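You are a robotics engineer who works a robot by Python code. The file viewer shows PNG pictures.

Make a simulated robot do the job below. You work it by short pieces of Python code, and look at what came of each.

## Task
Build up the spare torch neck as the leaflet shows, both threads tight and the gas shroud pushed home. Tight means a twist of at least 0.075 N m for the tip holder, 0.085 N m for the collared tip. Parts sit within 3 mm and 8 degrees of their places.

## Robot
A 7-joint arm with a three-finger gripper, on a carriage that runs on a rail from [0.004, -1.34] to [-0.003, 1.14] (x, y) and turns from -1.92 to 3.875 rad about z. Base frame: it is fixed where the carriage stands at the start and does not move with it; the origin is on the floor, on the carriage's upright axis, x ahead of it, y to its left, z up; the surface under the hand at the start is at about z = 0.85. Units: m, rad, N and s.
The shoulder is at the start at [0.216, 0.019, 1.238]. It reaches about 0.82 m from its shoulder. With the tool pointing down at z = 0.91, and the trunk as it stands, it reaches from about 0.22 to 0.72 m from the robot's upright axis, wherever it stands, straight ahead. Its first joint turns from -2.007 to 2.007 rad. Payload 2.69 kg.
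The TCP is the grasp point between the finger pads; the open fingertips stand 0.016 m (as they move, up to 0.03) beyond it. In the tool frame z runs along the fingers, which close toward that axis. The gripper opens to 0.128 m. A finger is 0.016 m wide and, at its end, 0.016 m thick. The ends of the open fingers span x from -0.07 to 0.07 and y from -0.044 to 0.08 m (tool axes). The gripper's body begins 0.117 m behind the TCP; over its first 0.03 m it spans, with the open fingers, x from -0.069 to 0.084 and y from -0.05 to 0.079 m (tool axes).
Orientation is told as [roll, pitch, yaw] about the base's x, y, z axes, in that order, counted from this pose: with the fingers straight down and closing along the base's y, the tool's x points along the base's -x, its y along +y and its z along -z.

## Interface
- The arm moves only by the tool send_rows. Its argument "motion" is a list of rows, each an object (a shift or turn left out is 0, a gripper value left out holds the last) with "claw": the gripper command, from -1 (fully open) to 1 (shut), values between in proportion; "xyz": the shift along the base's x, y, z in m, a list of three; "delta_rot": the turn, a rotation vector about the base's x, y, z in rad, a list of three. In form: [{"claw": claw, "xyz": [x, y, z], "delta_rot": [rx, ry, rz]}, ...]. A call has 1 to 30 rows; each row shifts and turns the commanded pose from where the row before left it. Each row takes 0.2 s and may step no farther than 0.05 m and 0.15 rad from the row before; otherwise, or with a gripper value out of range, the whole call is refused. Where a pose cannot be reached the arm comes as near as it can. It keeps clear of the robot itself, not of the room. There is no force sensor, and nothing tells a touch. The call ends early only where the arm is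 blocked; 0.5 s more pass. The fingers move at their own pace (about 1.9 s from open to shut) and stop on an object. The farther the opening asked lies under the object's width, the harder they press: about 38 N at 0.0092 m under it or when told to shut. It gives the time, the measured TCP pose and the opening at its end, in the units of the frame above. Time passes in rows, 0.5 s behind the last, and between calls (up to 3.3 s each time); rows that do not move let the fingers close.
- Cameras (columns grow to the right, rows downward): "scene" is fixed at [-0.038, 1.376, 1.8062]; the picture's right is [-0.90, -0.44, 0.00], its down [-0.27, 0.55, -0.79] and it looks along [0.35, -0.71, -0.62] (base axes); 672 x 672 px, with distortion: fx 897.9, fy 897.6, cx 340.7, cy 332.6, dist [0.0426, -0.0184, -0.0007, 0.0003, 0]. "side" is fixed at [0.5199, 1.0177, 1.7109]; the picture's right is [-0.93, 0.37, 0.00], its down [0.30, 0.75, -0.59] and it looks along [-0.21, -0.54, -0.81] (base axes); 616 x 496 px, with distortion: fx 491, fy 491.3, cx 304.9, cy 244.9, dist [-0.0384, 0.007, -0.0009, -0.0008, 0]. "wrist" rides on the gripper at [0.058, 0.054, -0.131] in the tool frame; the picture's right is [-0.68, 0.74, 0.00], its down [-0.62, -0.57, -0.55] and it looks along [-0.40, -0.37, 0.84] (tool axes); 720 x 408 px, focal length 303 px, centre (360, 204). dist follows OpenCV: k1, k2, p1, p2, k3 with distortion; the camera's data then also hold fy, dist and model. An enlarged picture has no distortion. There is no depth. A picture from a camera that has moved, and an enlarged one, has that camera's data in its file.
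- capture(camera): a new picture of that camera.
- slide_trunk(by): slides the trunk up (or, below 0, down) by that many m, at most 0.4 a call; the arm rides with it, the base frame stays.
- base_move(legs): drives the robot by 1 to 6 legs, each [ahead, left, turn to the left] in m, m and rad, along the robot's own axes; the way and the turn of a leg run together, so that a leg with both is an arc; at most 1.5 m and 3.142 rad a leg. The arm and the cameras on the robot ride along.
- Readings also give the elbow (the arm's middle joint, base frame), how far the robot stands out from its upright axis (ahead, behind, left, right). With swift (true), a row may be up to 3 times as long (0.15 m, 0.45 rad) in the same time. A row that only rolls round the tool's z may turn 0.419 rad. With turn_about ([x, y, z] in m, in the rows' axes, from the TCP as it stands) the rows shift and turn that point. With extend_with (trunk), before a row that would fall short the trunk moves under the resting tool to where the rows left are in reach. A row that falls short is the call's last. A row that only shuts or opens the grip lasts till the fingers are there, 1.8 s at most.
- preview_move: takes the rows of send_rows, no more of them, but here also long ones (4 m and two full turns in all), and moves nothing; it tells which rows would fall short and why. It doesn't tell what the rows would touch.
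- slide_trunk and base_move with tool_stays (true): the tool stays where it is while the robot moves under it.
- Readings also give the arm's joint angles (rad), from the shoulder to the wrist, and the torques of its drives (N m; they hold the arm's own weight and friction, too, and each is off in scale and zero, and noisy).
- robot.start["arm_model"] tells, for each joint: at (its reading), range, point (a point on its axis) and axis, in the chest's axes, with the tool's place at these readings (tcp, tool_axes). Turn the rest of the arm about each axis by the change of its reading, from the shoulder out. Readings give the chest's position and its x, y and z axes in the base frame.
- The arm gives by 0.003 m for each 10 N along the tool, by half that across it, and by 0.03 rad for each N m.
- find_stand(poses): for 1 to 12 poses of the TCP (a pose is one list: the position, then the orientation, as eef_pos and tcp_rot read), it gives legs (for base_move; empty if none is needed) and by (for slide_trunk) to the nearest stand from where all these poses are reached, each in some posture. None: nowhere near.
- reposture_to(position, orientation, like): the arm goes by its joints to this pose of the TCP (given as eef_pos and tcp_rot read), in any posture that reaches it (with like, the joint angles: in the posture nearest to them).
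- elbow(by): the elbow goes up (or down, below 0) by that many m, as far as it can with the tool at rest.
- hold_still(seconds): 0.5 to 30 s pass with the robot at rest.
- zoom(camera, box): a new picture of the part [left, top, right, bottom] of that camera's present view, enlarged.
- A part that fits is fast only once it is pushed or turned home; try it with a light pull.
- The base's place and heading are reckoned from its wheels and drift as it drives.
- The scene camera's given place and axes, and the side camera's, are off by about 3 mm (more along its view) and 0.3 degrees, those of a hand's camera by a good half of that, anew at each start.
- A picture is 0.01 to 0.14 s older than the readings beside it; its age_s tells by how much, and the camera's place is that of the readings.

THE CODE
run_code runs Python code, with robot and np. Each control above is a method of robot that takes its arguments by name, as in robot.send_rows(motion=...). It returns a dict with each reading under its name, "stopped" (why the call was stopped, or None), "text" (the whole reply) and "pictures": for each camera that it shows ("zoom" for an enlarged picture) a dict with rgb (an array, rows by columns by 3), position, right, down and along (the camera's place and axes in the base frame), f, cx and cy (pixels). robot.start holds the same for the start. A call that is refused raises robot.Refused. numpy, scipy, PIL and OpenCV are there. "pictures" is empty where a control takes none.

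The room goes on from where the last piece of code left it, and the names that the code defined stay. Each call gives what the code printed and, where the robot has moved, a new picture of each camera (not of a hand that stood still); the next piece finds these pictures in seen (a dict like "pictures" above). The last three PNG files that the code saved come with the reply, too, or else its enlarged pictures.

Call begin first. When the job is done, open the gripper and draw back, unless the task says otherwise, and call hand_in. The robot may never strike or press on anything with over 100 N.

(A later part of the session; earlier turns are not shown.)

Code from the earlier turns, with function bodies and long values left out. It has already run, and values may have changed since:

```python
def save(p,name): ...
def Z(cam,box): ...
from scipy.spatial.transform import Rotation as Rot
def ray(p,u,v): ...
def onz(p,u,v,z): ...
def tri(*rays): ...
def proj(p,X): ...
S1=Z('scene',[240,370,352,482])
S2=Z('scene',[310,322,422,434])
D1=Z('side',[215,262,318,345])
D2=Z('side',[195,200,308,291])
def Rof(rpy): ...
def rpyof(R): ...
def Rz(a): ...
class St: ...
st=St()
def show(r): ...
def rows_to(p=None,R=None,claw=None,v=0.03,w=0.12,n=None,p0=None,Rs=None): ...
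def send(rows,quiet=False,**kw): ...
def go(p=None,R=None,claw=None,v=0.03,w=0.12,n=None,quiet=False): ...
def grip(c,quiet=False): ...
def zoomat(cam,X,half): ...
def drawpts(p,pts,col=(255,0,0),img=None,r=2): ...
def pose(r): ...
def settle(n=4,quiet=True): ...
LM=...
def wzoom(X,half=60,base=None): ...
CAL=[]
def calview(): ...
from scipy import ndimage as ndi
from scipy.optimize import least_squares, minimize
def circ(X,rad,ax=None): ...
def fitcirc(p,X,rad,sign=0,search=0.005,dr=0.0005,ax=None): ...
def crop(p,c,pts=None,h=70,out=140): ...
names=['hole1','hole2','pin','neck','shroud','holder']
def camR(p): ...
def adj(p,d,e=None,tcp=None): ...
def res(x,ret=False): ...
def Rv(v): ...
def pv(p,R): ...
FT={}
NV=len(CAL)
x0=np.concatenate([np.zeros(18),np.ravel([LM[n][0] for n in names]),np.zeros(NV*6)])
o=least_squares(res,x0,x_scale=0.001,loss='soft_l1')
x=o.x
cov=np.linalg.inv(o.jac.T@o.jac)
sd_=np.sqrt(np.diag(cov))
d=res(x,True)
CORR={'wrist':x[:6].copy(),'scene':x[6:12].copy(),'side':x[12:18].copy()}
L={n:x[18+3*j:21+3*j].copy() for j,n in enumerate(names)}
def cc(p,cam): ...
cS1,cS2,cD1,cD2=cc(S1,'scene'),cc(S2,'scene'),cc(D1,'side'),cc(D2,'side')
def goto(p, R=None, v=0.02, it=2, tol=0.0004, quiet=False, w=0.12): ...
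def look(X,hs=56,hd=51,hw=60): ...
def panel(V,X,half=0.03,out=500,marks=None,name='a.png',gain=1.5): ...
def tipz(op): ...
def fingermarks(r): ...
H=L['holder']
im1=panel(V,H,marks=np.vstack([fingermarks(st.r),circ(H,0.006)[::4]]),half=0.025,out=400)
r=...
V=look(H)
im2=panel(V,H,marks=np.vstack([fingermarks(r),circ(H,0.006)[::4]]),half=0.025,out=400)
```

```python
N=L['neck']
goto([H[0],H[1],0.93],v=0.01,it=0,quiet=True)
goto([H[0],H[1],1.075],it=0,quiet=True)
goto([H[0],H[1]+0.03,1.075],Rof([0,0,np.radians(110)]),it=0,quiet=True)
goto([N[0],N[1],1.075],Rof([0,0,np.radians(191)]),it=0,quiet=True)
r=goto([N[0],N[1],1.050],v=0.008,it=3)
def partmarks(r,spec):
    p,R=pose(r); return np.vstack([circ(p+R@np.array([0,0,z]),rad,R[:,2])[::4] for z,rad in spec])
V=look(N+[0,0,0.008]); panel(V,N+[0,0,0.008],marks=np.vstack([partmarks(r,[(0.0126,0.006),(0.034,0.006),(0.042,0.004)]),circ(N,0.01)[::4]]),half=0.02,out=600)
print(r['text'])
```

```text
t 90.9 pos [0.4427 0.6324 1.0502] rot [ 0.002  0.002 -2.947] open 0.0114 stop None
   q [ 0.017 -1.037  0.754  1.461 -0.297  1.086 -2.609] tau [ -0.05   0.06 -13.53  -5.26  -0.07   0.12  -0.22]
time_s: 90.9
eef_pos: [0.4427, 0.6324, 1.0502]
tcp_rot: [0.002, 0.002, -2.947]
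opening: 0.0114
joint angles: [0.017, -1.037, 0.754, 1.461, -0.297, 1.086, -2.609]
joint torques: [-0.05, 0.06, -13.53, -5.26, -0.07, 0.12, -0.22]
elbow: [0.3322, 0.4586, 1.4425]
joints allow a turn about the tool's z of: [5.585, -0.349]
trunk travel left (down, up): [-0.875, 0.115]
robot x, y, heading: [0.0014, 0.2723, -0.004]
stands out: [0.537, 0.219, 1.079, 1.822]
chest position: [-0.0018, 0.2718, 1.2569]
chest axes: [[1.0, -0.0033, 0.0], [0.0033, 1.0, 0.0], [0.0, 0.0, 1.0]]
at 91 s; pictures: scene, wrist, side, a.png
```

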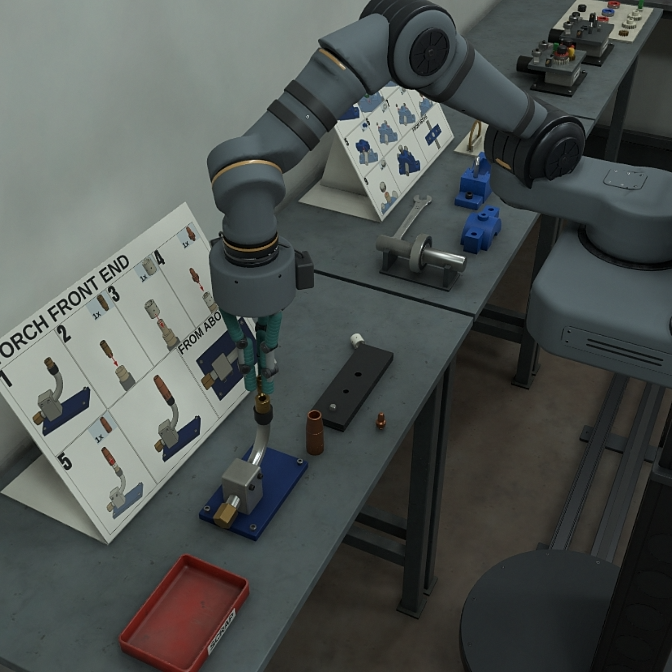

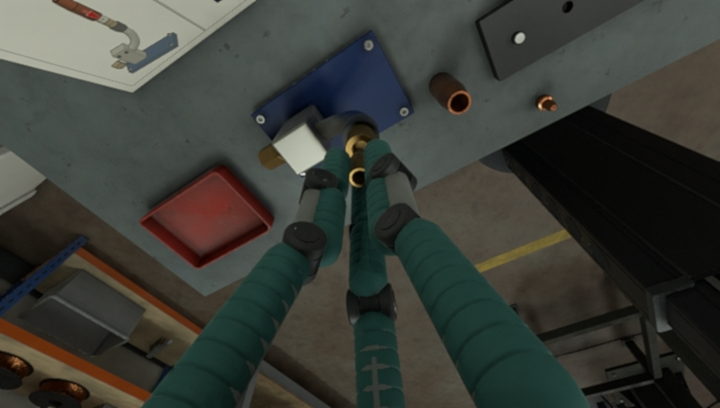

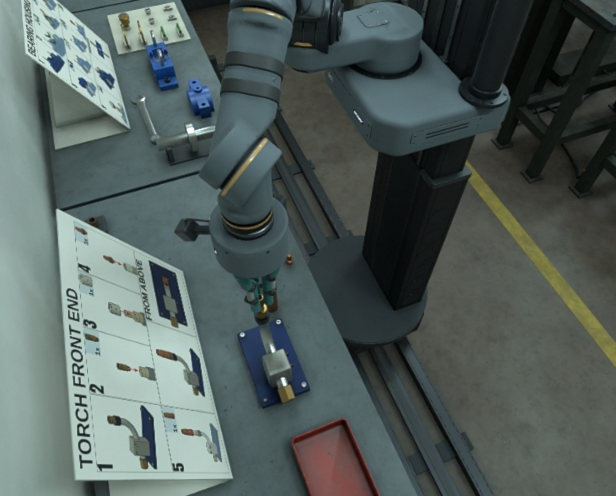

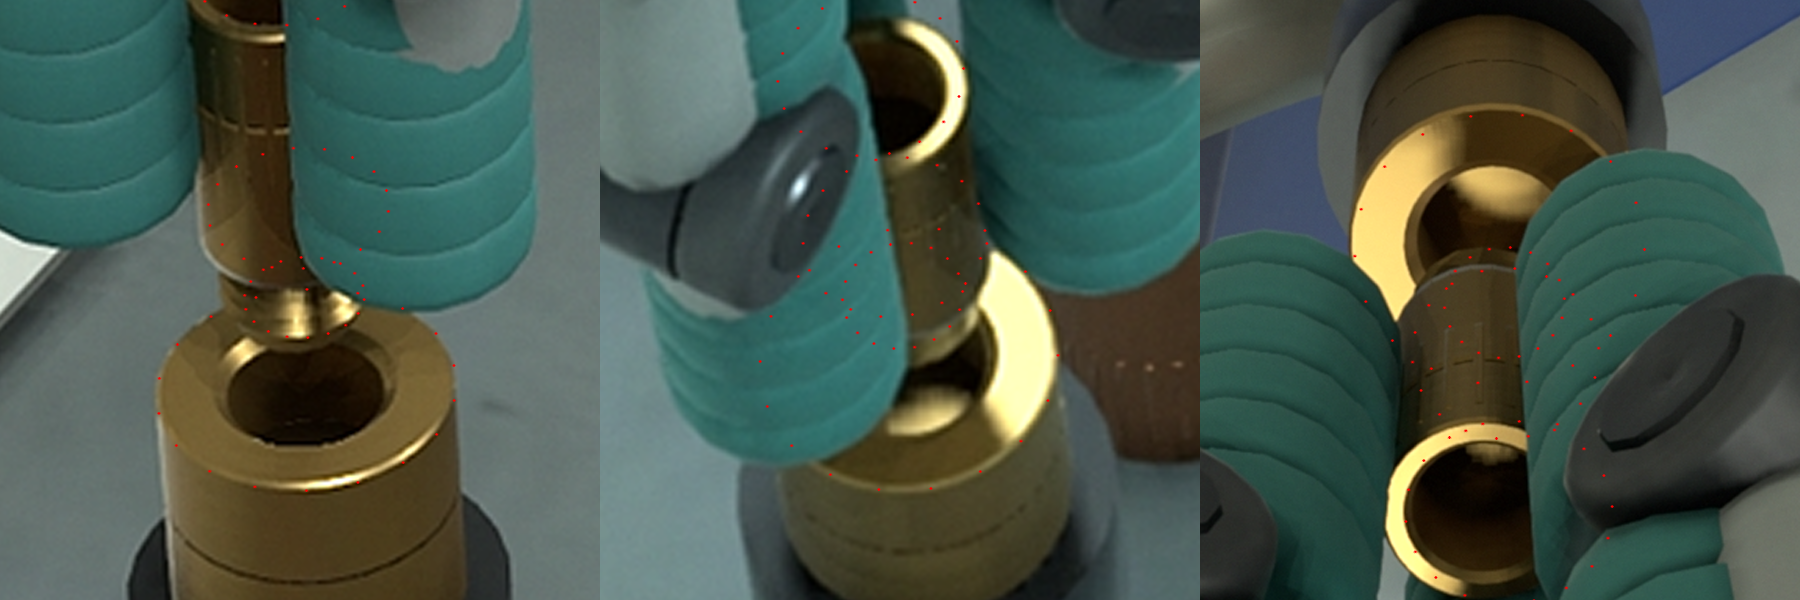

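```python
def prep(p):
    if '_g' not in p:
        rgb=ndi.gaussian_filter(p['rgb'].astype(float),(0.8,0.8,0)); im=np.log(rgb+12)
        p['_g']=([ndi.sobel(im[...,k],1)/8 for k in range(3)],[ndi.sobel(im[...,k],0)/8 for k in range(3)])
        green=(rgb[...,1]>1.35*rgb[...,0])&(rgb[...,1]>15)
        p['_m']=1-ndi.binary_erosion(green,iterations=1).astype(float)
    return p
def cscore(p,X,rad,ax=None,shift=(0,0)):
    prep(p); q=proj(p,circ(X,rad,ax))+np.array(shift); t=np.roll(q,-1,0)-np.roll(q,1,0); n=np.stack([t[:,1],-t[:,0]],1); n/=np.linalg.norm(n,axis=1)[:,None]
    co=[q[:,1],q[:,0]]; gx,gy=p['_g']
    g=np.stack([ndi.map_coordinates(gx[k],co,order=1)*n[:,0]+ndi.map_coordinates(gy[k],co,order=1)*n[:,1] for k in range(3)],-1)
    return np.mean(np.sqrt(np.linalg.norm(g,axis=1))*ndi.map_coordinates(p['_m'],co,order=1))
def fit2d(p,X,rads,search=0.002,ax=None):
    mm=np.dot(np.array(X)-p['position'],p['along'])/p['f']; S=search/mm; gr=np.arange(-S,S+.1,1.0)
    f=lambda s:-sum(cscore(p,np.array(X)+np.array([0,0,dz]),r_,ax,s) for r_,dz in rads)
    b=min(((f((a,b_)),a,b_) for a in gr for b_ in gr))
    o=minimize(f,b[1:],method='Nelder-Mead',options={'initial_simplex':np.array(b[1:])+np.array([[0,0],[.6,0],[0,.6]]),'xatol':0.03})
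    return o.x,mm,-o.fun
NECKR=[(0.0098,0),(0.0059,0)]
def anchor(V,X=None,rads=NECKR):
    X=N if X is None else X
    for k,p in V.items():
        s,mm,sc=fit2d(p,X,rads,0.0015); print(k,'anchor shift mm',s*mm*1000,round(sc,2)); p['cx']+=s[0]; p['cy']+=s[1]
def locate(V,X,rads,search=0.002,ax=None):
    rs=[]
    for k,p in V.items():
        s,mm,sc=fit2d(p,X,rads,search,ax); print(k,'shift mm',s*mm*1000,round(sc,2)); rs.append(ray(p,*(proj(p,X)+s)))
    Y,e=tri(*rs); print('at',Y,np.array(e)*1000); return Y
V=look(N+[0,0,0.012]); anchor(V)
p,R=pose(st.r); Y=locate(V,p+R@[0,0,0.0126],[(0.0058,0),(0.0046,0)])
print('tool frame',R.T@(Y-p)*1000,'vs neck',(Y-N)*1000)
panel(V,N+[0,0,0.016],marks=np.vstack([circ(Y,0.0058)[::3],circ(Y-[0,0,0.0215],0.0058)[::3],circ(Y-[0,0,0.029],0.004)[::3],circ(N,0.0098)[::3]]),half=0.022,out=600)
```

```text
scene anchor shift mm [ 0.0681 -0.0797] 0.89
side anchor shift mm [ 0.0101 -0.2003] 0.72
wrist anchor shift mm [-0.6417 -0.4152] 0.56
scene shift mm [-0.2414  1.5355] 0.71
side shift mm [0.3625 1.537 ] 0.92
wrist shift mm [-0.9028  0.2759] 1.04
at [0.4426 0.6335 1.0366] [0.1572 0.2495 0.1296]
tool frame [ 0.0746 -1.1685 13.6477] vs neck [-0.4404  1.036  36.5791]
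at 91 s; pictures: a.png
```

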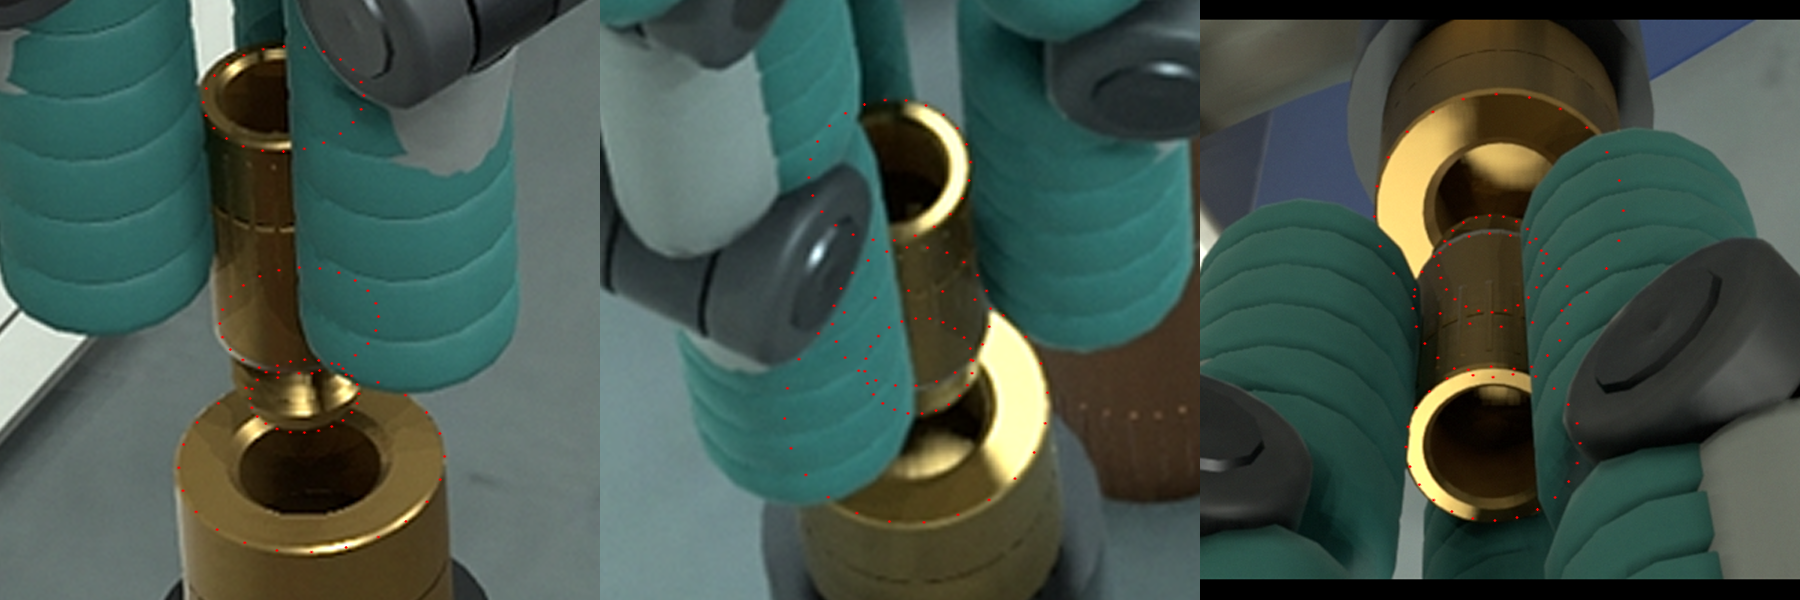

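```python
def measure_top(zt,rads,anch=True,NA=None,AR=NECKR):
    p,R=pose(st.r); X=p+R@[0,0,zt]; NA=N if NA is None else NA
    V=look((X+NA)/2); 
    if anch: anchor(V,NA,AR)
    Y=locate(V,X,rads,0.0025)
    print('tool frame',R.T@(Y-p)*1000,'world off',(Y-X)*1000,'vs neck',(Y-N)*1000); return Y,V
HR=[(0.0058,0),(0.0046,0)]
def turn(deg,dz=0,w=0.3,quiet=True,extra=3):
    a=np.radians(deg); n=int(np.ceil(abs(a)/w))
    rows=[{'claw':st.claw,'xyz':[0,0,dz/n],'delta_rot':[0,0,a/n]} for i in range(n)]
    st.Rt=Rz(a)@st.Rt
    return send(rows+[{'claw':st.claw}]*extra,quiet)
for k in range(2):
    turn(-120,w=0.14,quiet=False); measure_top(0.0136,HR)
turn(240,w=0.14,quiet=False); Y,V=measure_top(0.0136,HR)
```

```text
t 94.6 pos [0.4443 0.6323 1.0482] rot [0.   0.   1.24] open 0.0114 stop None
   q [ 0.044 -1.065  0.761  1.44  -0.298  1.101 -0.52 ] tau [  0.04  -0.12 -13.68  -5.28  -0.09   0.16  -0.18]
scene anchor shift mm [ 0.0228 -0.0797] 0.9
side anchor shift mm [ 0.0018 -0.1403] 0.73
wrist anchor shift mm [ 0.1415 -0.0648] 0.37
scene shift mm [1.1944 0.1024] 0.7
side shift mm [ 1.1893 -0.3573] 0.95
wrist shift mm [1.1617 0.5488] 0.61
at [0.4431 0.6331 1.0359] [0.6559 0.1294 0.5486]
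tool frame [-0.3407  1.4094 12.2882] world off [-1.2223  0.78    1.3118] vs neck [ 0.058   0.5766 35.9408]
t 98.3 pos [0.4442 0.6323 1.0483] rot [-0.004  0.    -0.856] open 0.0114 stop None
   q [ 0.098 -1.127  0.801  1.393 -0.302  1.114  1.58 ] tau [  0.68  -0.42 -14.17  -5.1   -0.04  -0.01  -0.21]
scene anchor shift mm [-0.0833 -0.0448] 0.9
side anchor shift mm [ 0.0129 -0.1663] 0.74
wrist anchor shift mm [-0.5232 -0.6149] 0.49
scene shift mm [1.1101 0.1293] 0.7
side shift mm [-2.2256  0.4991] 0.51
wrist shift mm [-1.0961 -0.1355] 0.86
at [0.4445 0.6304 1.0321] [0.6915 1.6178 1.5903]
tool frame [-1.6415 -0.9432 16.171 ] world off [ 0.3559 -1.8647 -2.5672] vs neck [ 1.4951 -2.1037 32.1619]
t 105.4 pos [0.4427 0.6314 1.0478] rot [ 0.001  0.    -2.952] open 0.0114 stop None
   q [ 0.028 -1.049  0.763  1.463 -0.29   1.073 -2.604] tau [  0.55  -0.31 -13.78  -5.03  -0.1    0.06  -0.15]
scene anchor shift mm [ 0.0255 -0.0754] 0.87
side anchor shift mm [-0.0607 -0.1644] 0.69
wrist anchor shift mm [-1.2306 -1.0637] 0.56
scene shift mm [-0.3527  0.9901] 0.7
side shift mm [0.6485 1.3079] 0.92
wrist shift mm [-1.3166  1.0725] 1.03
at [0.4424 0.633  1.0343] [0.2116 0.1817 0.0955]
tool frame [ 0.0075 -1.6708 13.542 ] world off [-0.3075  1.6423  0.0563] vs neck [-0.6245  0.5256 34.2852]
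at 105 s; pictures: scene, wrist, side, 262_zoom.png, 263_zoom.png, 265_zoom.png
```

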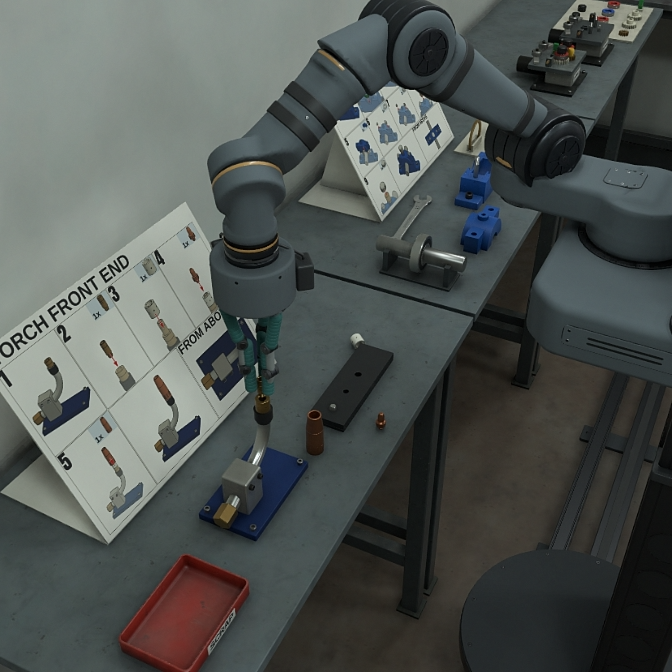

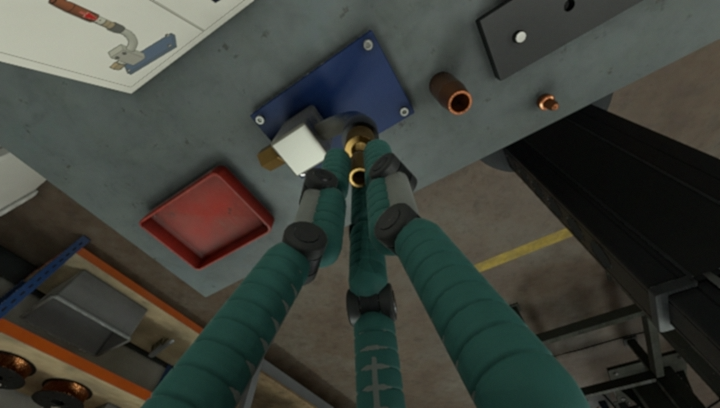

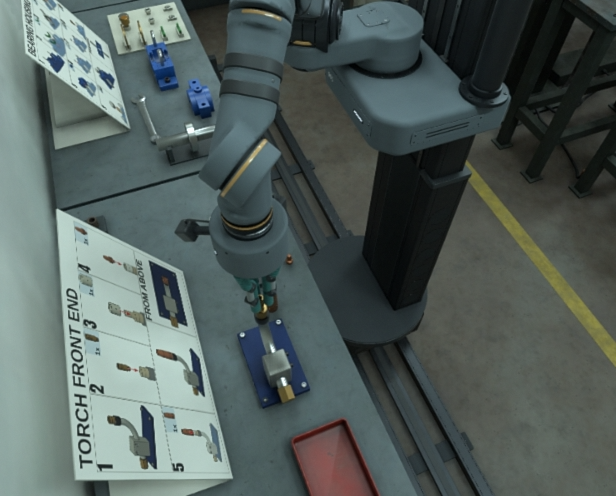

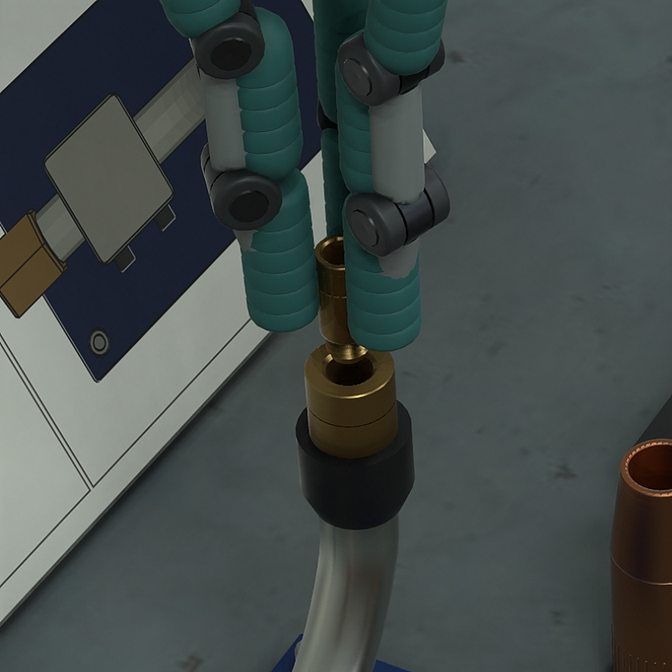

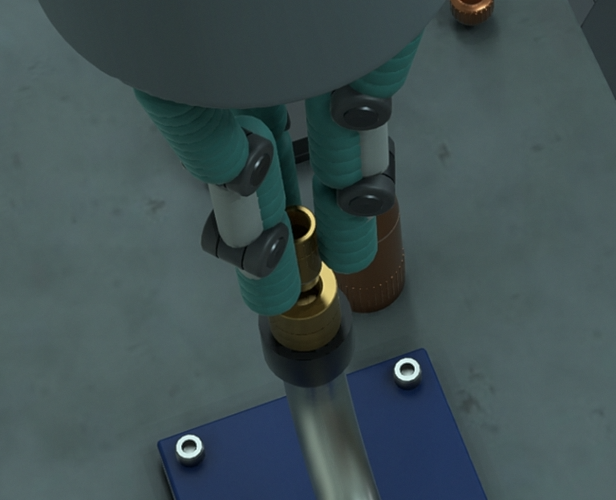

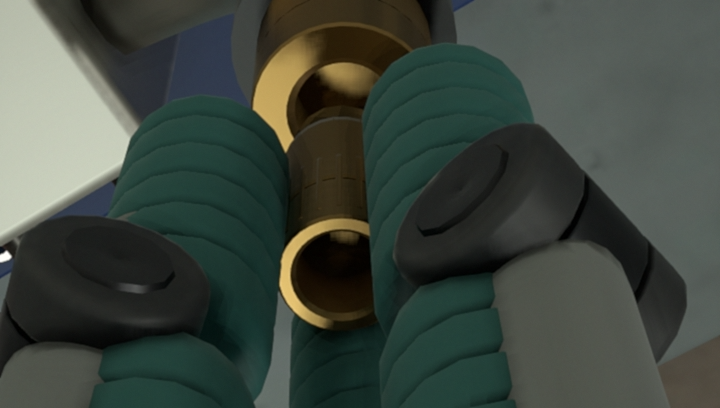

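```python
def nudge(d,n=2,extra=3,quiet=False):
    return send([{'claw':st.claw,'xyz':(np.array(d,float)/n).tolist()}]*n+[{'claw':st.claw}]*extra,quiet)
nudge([0.0005,-0.0005,-0.0035],n=3); print(st.p)
Y,V=measure_top(0.0136,HR)
panel(V,N+[0,0,0.010],half=0.02,out=500)
```

```text
t 106.7 pos [0.4428 0.6304 1.0441] rot [ 0.001 -0.002 -2.954] open 0.0114 stop None
   q [ 0.031 -1.049  0.768  1.464 -0.286  1.063 -2.602] tau [  0.18  -0.14 -13.74  -5.08  -0.1    0.13  -0.19]
[0.4432 0.6311 1.0444]
scene anchor shift mm [-0.1452  0.0303] 0.87
side anchor shift mm [ 0.0067 -0.2138] 0.64
wrist anchor shift mm [-1.1978 -0.9788] 0.55
scene shift mm [-1.1117  0.2089] 0.69
side shift mm [-0.3144  1.5053] 0.93
wrist shift mm [-2.0863  0.7767] 1.0
at [0.4434 0.6322 1.0313] [0.4244 0.2832 0.1944]
tool frame [ 0.9767 -1.6787 12.8262] world off [0.6478 1.8324 0.7702] vs neck [ 0.404  -0.2894 31.2992]
at 107 s; pictures: scene, wrist, side, a.png
```

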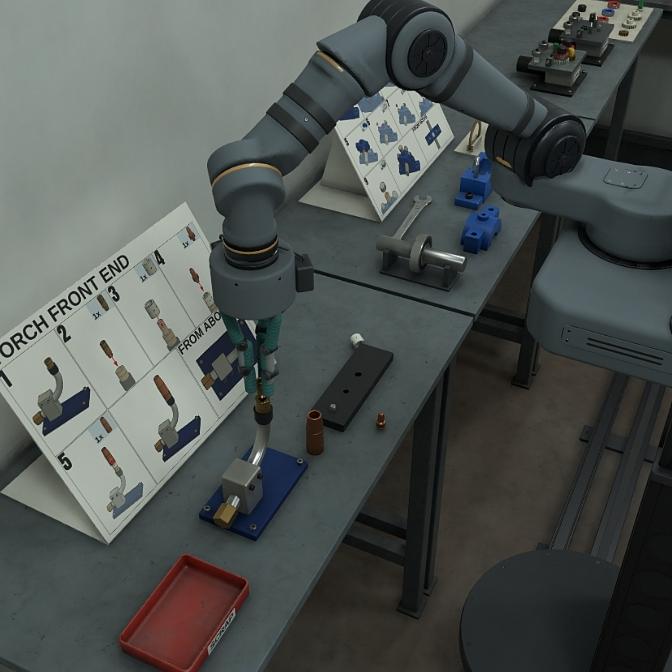

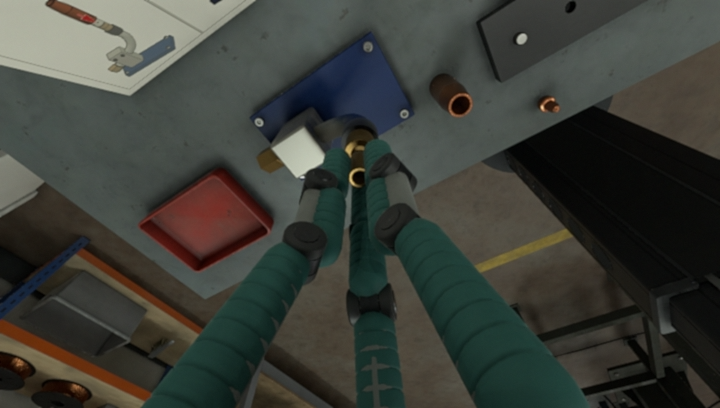

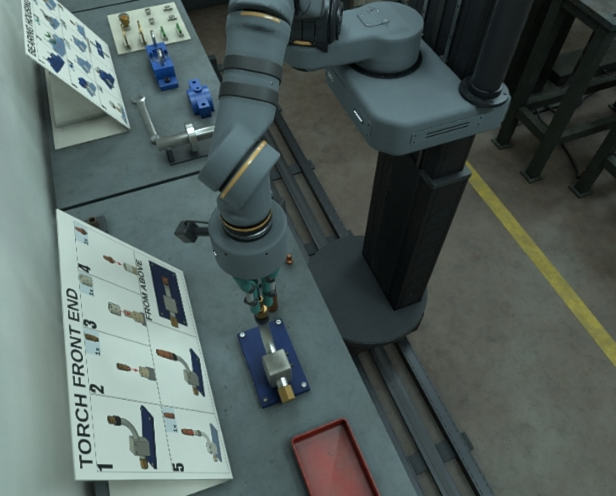

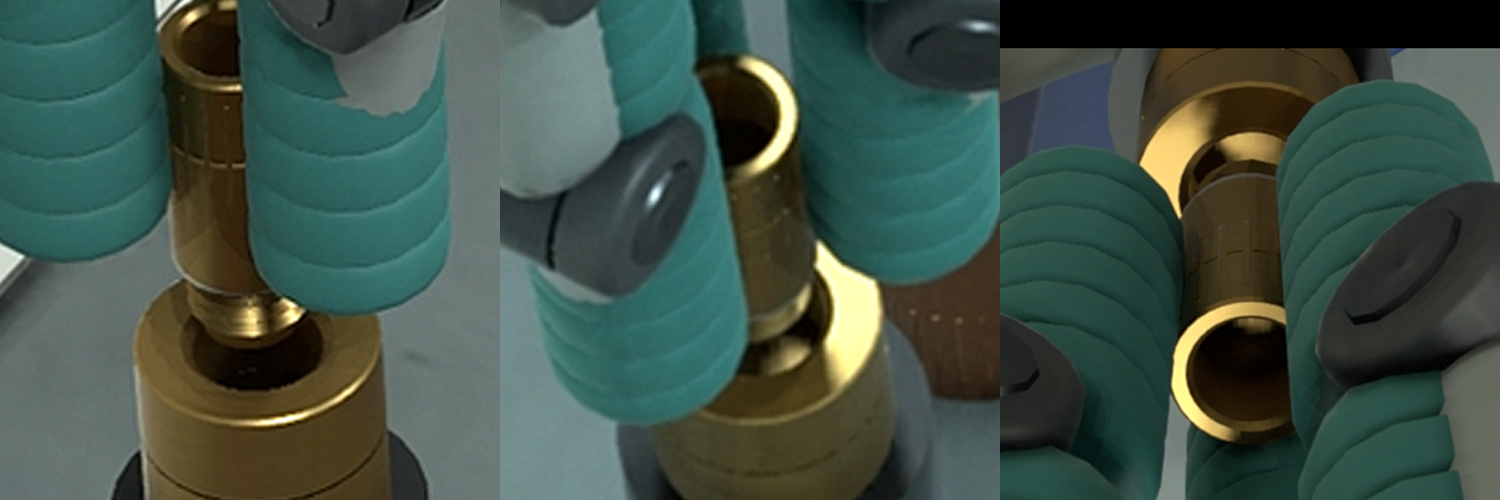

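```python
def line(r): print('cmd',st.p*1000,'meas',np.array(r['eef_pos'])*1000,'yaw %.3f'%r['tcp_rot'][2],'op',r['opening'],'q7',r['joint angles'][6],'tau',np.array(r['joint torques']))
line(nudge([-0.0002,0.0001,-0.001],n=1,extra=1,quiet=True))
for i in range(5):
    r=nudge([0,0,-0.001],n=1,extra=1,quiet=True); line(r)
    if r['eef_pos'][2]-st.p[2]>0.0018: break
Y,V=measure_top(0.0136,HR,anch=False)
panel(V,N+[0,0,0.010],half=0.02,out=500)
```

```text
cmd [ 443.0142  631.1896 1043.44  ] meas [ 443.4  631.3 1042.4] yaw -2.952 op 0.0114 q7 -2.602 tau [  0.99  -0.53 -13.86  -4.71  -0.03  -0.03  -0.12]
cmd [ 443.0142  631.1896 1042.44  ] meas [ 442.8  633.1 1043.9] yaw -2.954 op 0.0114 q7 -2.601 tau [  0.13  -0.06 -13.62  -5.12  -0.16   0.08  -0.13]
cmd [ 443.0142  631.1896 1041.44  ] meas [ 443.5  631.1 1041.1] yaw -2.953 op 0.0114 q7 -2.597 tau [  0.12  -0.96 -13.92  -5.61   0.08  -0.1   -0.19]
cmd [ 443.0142  631.1896 1040.44  ] meas [ 443.4  631.1 1041.1] yaw -2.953 op 0.0114 q7 -2.597 tau [ -1.06  -0.84 -12.85  -5.04   0.34  -0.1   -0.18]
cmd [ 443.0142  631.1896 1039.44  ] meas [ 443.4  631.1 1041.1] yaw -2.953 op 0.0114 q7 -2.597 tau [ -0.77  -1.4  -13.21  -4.89   0.35  -0.17  -0.18]
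cmd [ 443.0142  631.1896 1038.44  ] meas [ 443.4  631.1 1041.1] yaw -2.953 op 0.0114 q7 -2.597 tau [  0.31  -1.21 -12.33  -3.85   0.18  -0.16  -0.16]
scene shift mm [-0.0512  0.784 ] 0.7
side shift mm [0.6167 0.828 ] 0.95
wrist shift mm [-1.3175  0.9985] 1.04
at [0.443  0.6325 1.0277] [0.344  0.1654 0.3259]
tool frame [-0.0967 -1.4311 13.3725] world off [-0.3631  1.3879  0.2262] vs neck [ 0.0064 -0.0314 27.7551]
at 110 s; pictures: scene, wrist, side, a.png
```

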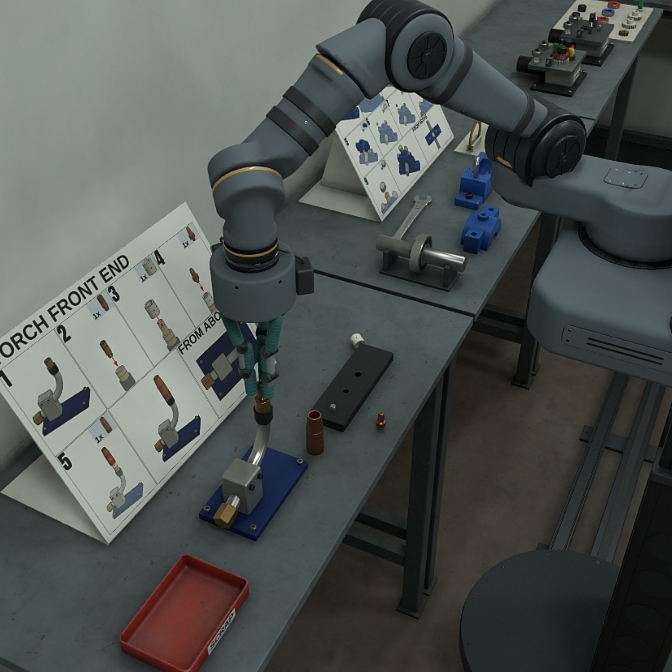

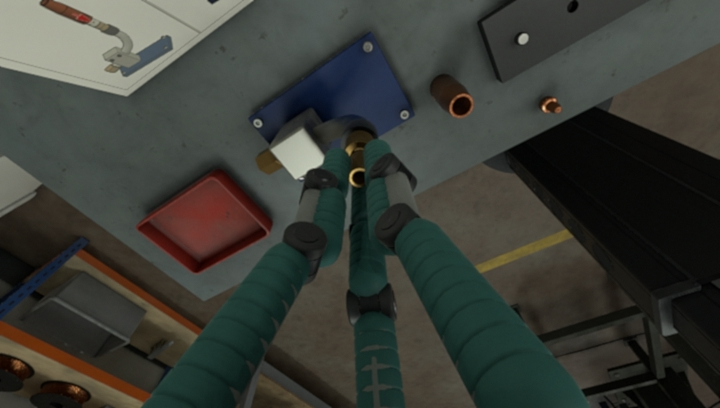

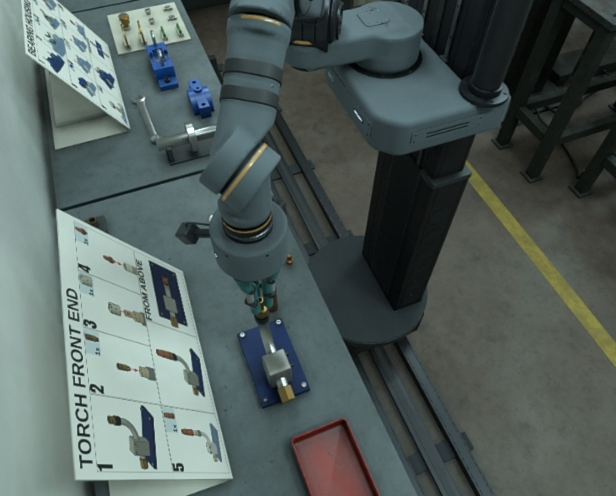

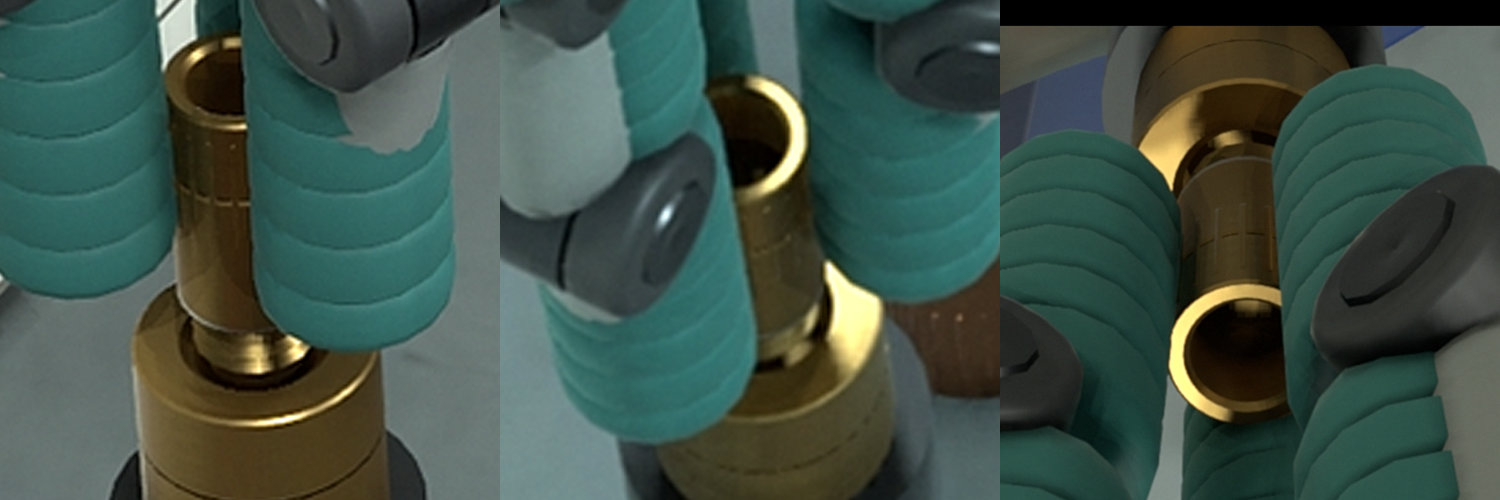

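```python
for i in range(4):
    r=turn(-60,dz=-0.00015,w=0.14,extra=1); line(r)
Y,V=measure_top(0.0136,HR,anch=False)
panel(V,N+[0,0,0.010],half=0.02,out=500)
```

```text
cmd [ 443.0142  631.1896 1038.29  ] meas [ 443.5  631.  1040.8] yaw 2.289 op 0.0114 q7 -1.559 tau [ -0.47  -1.26 -13.95  -5.45   0.32  -0.64  -0.12]
cmd [ 443.0142  631.1896 1038.14  ] meas [ 443.3  630.9 1040.6] yaw 1.237 op 0.0114 q7 -0.503 tau [  0.07  -0.3  -12.07  -4.46   0.01   0.05  -0.13]
cmd [ 443.0142  631.1896 1037.99  ] meas [ 442.9  631.7 1039. ] yaw 0.190 op 0.0114 q7 0.546 tau [  0.47  -0.56 -13.3   -4.21   0.04  -0.02  -0.12]
cmd [ 443.0142  631.1896 1037.84  ] meas [ 443.   631.9 1038.8] yaw -0.858 op 0.0114 q7 1.592 tau [  1.18   0.08 -13.4   -5.36  -0.35  -0.45  -0.2 ]
scene shift mm [-0.0283 -0.8241] 0.72
side shift mm [-2.9477  1.281 ] 0.5
wrist shift mm [0.4984 1.2539] 0.9
at [0.4447 0.6299 1.0234] [0.6473 1.6928 1.2773]
tool frame [-2.5264 -0.0246 15.4252] world off [ 1.6359 -1.9302 -1.8202] vs neck [ 1.6341 -2.5541 23.4088]
at 117 s; pictures: scene, wrist, side, a.png
```

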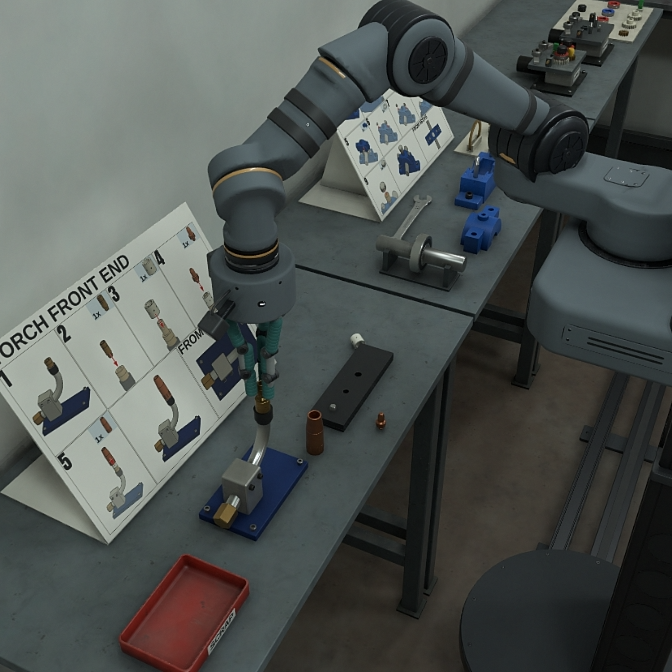

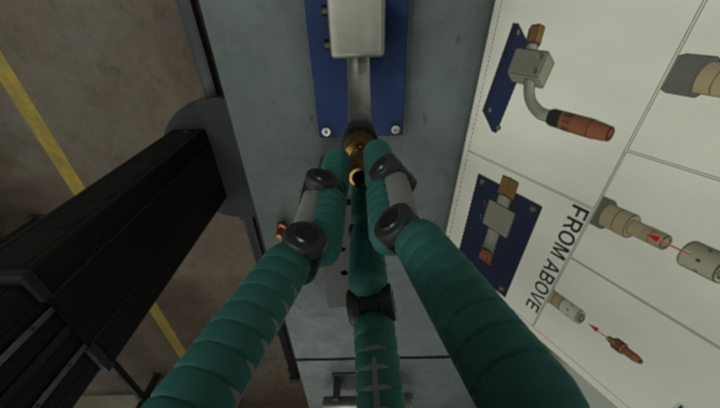

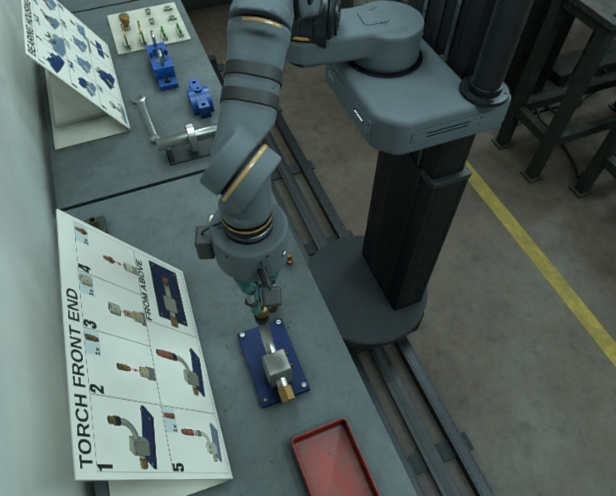

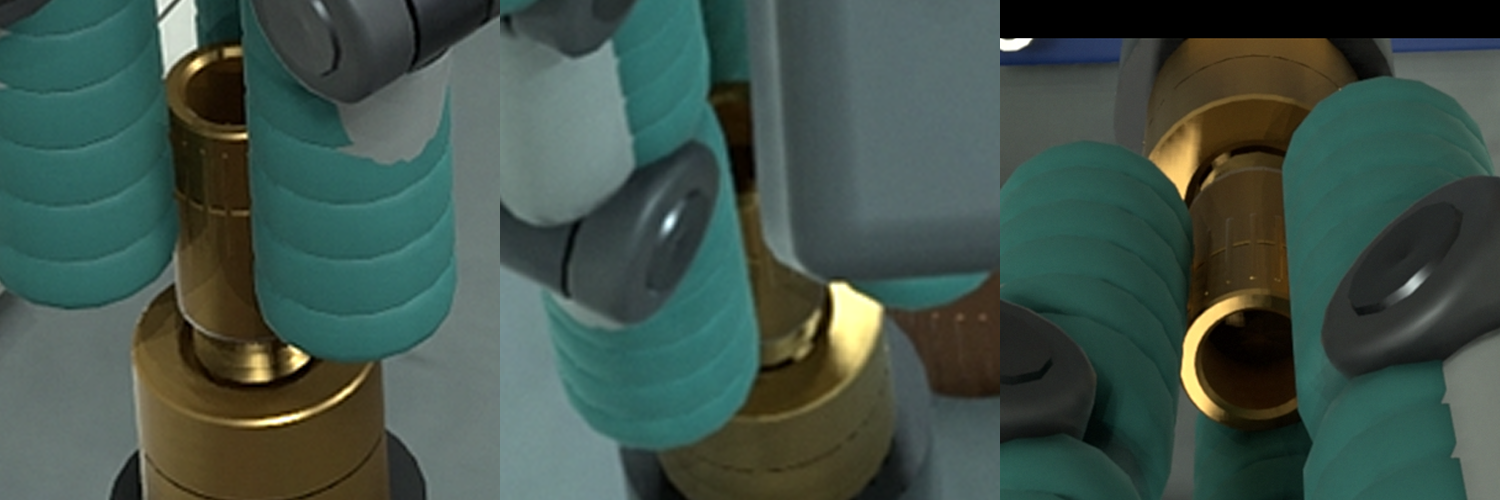

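```python
def height(z0,rads,span=0.004,cams=('scene','side'),V=None):
    V=V or {k:cc(zoomat(k,N+[0,0,z0*0.6],56 if k=='scene' else 51),k) for k in cams}
    zs=np.arange(z0-span,z0+span,0.0001); out={}
    for k,p in V.items():
        s=[sum(cscore(p,N+[0,0,z+dz],r_) for r_,dz in rads) for z in zs]; out[k]=(round(zs[int(np.argmax(s))]*1000,2),round(max(s),2))
    print('height',out); return out,V
height(0.026,HR)
r=turn(-72,dz=-0.0003,w=0.14,extra=1); line(r)
height(0.026,HR)
line(nudge([0,0,0.004],n=2,quiet=True))
o_,V=height(0.026,HR)
panel(V,N+[0,0,0.010],half=0.02,out=500)
line(nudge([0,0,-0.002],n=2,quiet=True))
```

```text
height {'scene': (np.float64(27.5), np.float64(0.69)), 'side': (np.float64(27.1), np.float64(0.38))}
cmd [ 443.0142  631.1896 1037.54  ] meas [ 443.1  631.8 1038.5] yaw -2.110 op 0.0114 q7 2.845 tau [  0.19   0.05 -13.86  -5.14  -0.15   0.13  -0.14]
height {'scene': (np.float64(27.3), np.float64(0.63)), 'side': (np.float64(24.5), np.float64(0.39))}
cmd [ 443.0142  631.1896 1041.54  ] meas [ 443.2  631.9 1038.5] yaw -2.107 op 0.0114 q7 2.843 tau [  0.59   0.15 -17.58  -7.53  -0.25  -0.22  -0.2 ]
height {'scene': (np.float64(26.5), np.float64(0.63)), 'side': (np.float64(22.4), np.float64(0.37))}
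cmd [ 443.0142  631.1896 1039.54  ] meas [ 443.1  631.9 1038.5] yaw -2.107 op 0.0114 q7 2.843 tau [ -0.26  -0.53 -16.29  -7.18   0.04  -0.55  -0.17]
at 122 s; pictures: scene, wrist, side, a.png
```

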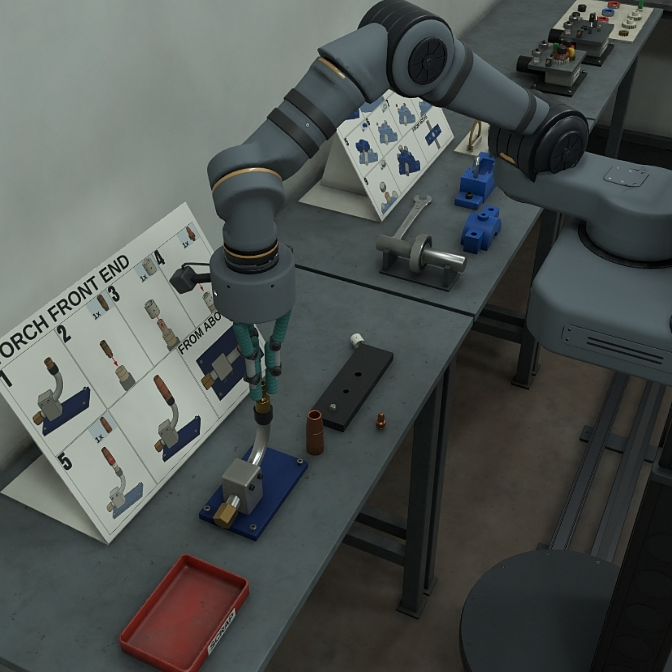

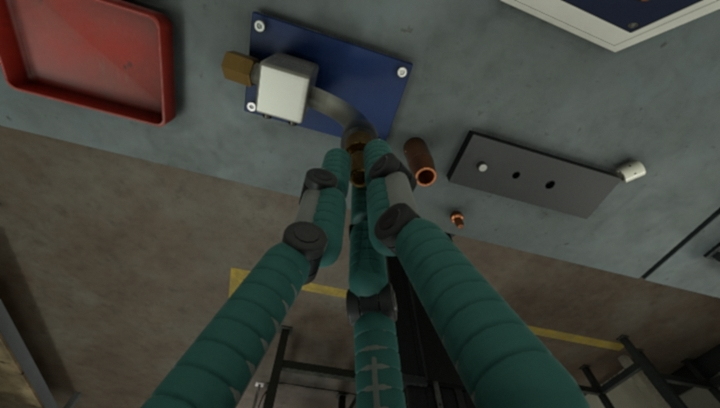

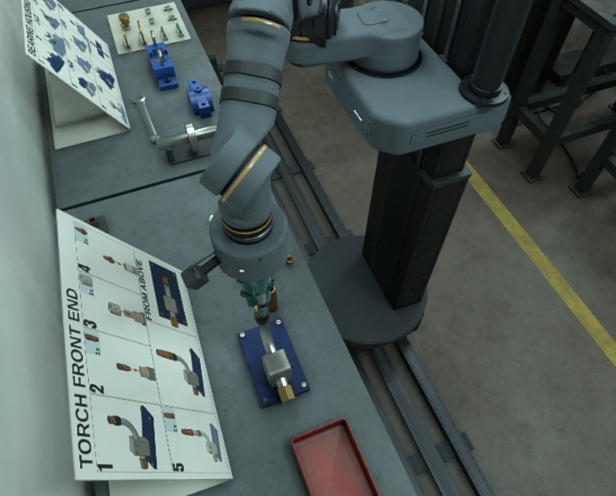

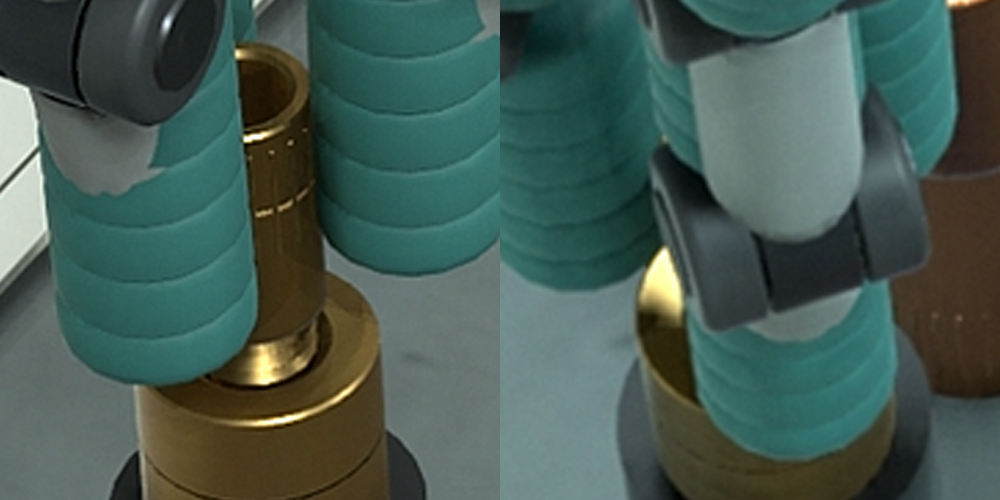

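```python
nudge([0,0,-0.001],n=1,extra=0,quiet=True)
def back(deg,openc=0.62,closec=1.0):
    grip(openc,True); turn(deg,w=0.3,extra=2); line(st.r); grip(0.5*(openc+closec),True); r=grip(closec,True); settle(1); line(st.r)
def stroke(total,step=39,pitch=0.0015,lim=-0.06,w=0.17):
    done=0
    while done<total-1e-6:
        a=min(step,total-done); r=turn(-a,dz=-pitch*a/360,w=w,extra=0); done+=a; line(r)
        if r['joint torques'][6]>lim: print('torque rise after',done); break
    return done
back(312)
height(0.026,HR)
d=stroke(312)
o_,V=height(0.025,HR)
panel(V,N+[0,0,0.010],half=0.02,out=500)
print(robot.capture(camera='side').keys())
```

```text
cmd [ 443.0142  631.1896 1038.54  ] meas [ 444.   631.1 1040.3] yaw -2.949 op 0.0249 q7 -2.602 tau [  0.49  -0.51 -14.08  -4.73  -0.14   0.06  -0.12]
cmd [ 443.0142  631.1896 1038.54  ] meas [ 443.6  631.4 1040.1] yaw -2.949 op 0.0115 q7 -2.601 tau [  0.55  -0.13 -14.06  -5.02  -0.15   0.03  -0.19]
height {'scene': (np.float64(27.3), np.float64(0.69)), 'side': (np.float64(26.7), np.float64(0.92))}
cmd [ 443.0142  631.1896 1038.3775] meas [ 443.5  631.3 1040. ] yaw 2.649 op 0.0115 q7 -1.922 tau [  0.19   0.   -13.96  -4.84  -0.04   0.04  -0.12]
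cmd [ 443.0142  631.1896 1038.215 ] meas [ 443.5  631.3 1039.8] yaw 1.970 op 0.0115 q7 -1.244 tau [  0.38   0.5  -14.13  -5.83  -0.18  -0.15  -0.21]
cmd [ 443.0142  631.1896 1038.0525] meas [ 443.2  631.6 1039.9] yaw 1.292 op 0.0115 q7 -0.553 tau [  0.96  -0.63 -14.5   -5.    -0.04  -0.17  -0.15]
cmd [ 443.0142  631.1896 1037.89  ] meas [ 443.2  631.7 1039.8] yaw 0.614 op 0.0115 q7 0.124 tau [  0.34  -0.19 -16.56  -6.3   -0.18  -0.07  -0.2 ]
cmd [ 443.0142  631.1896 1037.7275] meas [ 443.3  631.6 1039.6] yaw -0.075 op 0.0115 q7 0.805 tau [  1.29   0.66 -15.16  -4.97  -0.56   0.39  -0.13]
cmd [ 443.0142  631.1896 1037.565 ] meas [ 443.3  631.6 1039.5] yaw -0.752 op 0.0115 q7 1.484 tau [  2.28   0.81 -16.25  -5.99  -0.52  -0.06  -0.13]
cmd [ 443.0142  631.1896 1037.4025] meas [ 443.7  631.8 1038.1] yaw -1.432 op 0.0115 q7 2.161 tau [  0.91   0.31 -16.47  -6.71  -0.39  -0.24  -0.2 ]
cmd [ 443.0142  631.1896 1037.24  ] meas [ 443.8  631.7 1038. ] yaw -2.112 op 0.0115 q7 2.84 tau [  2.4    0.68 -16.56  -5.92  -0.76  -0.25  -0.12]
height {'scene': (np.float64(26.0), np.float64(0.63)), 'side': (np.float64(21.2), np.float64(0.37))}
dict_keys(['stopped', 'text', 'taken', 'pictures'])
at 140 s; pictures: scene, wrist, side, a.png
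```

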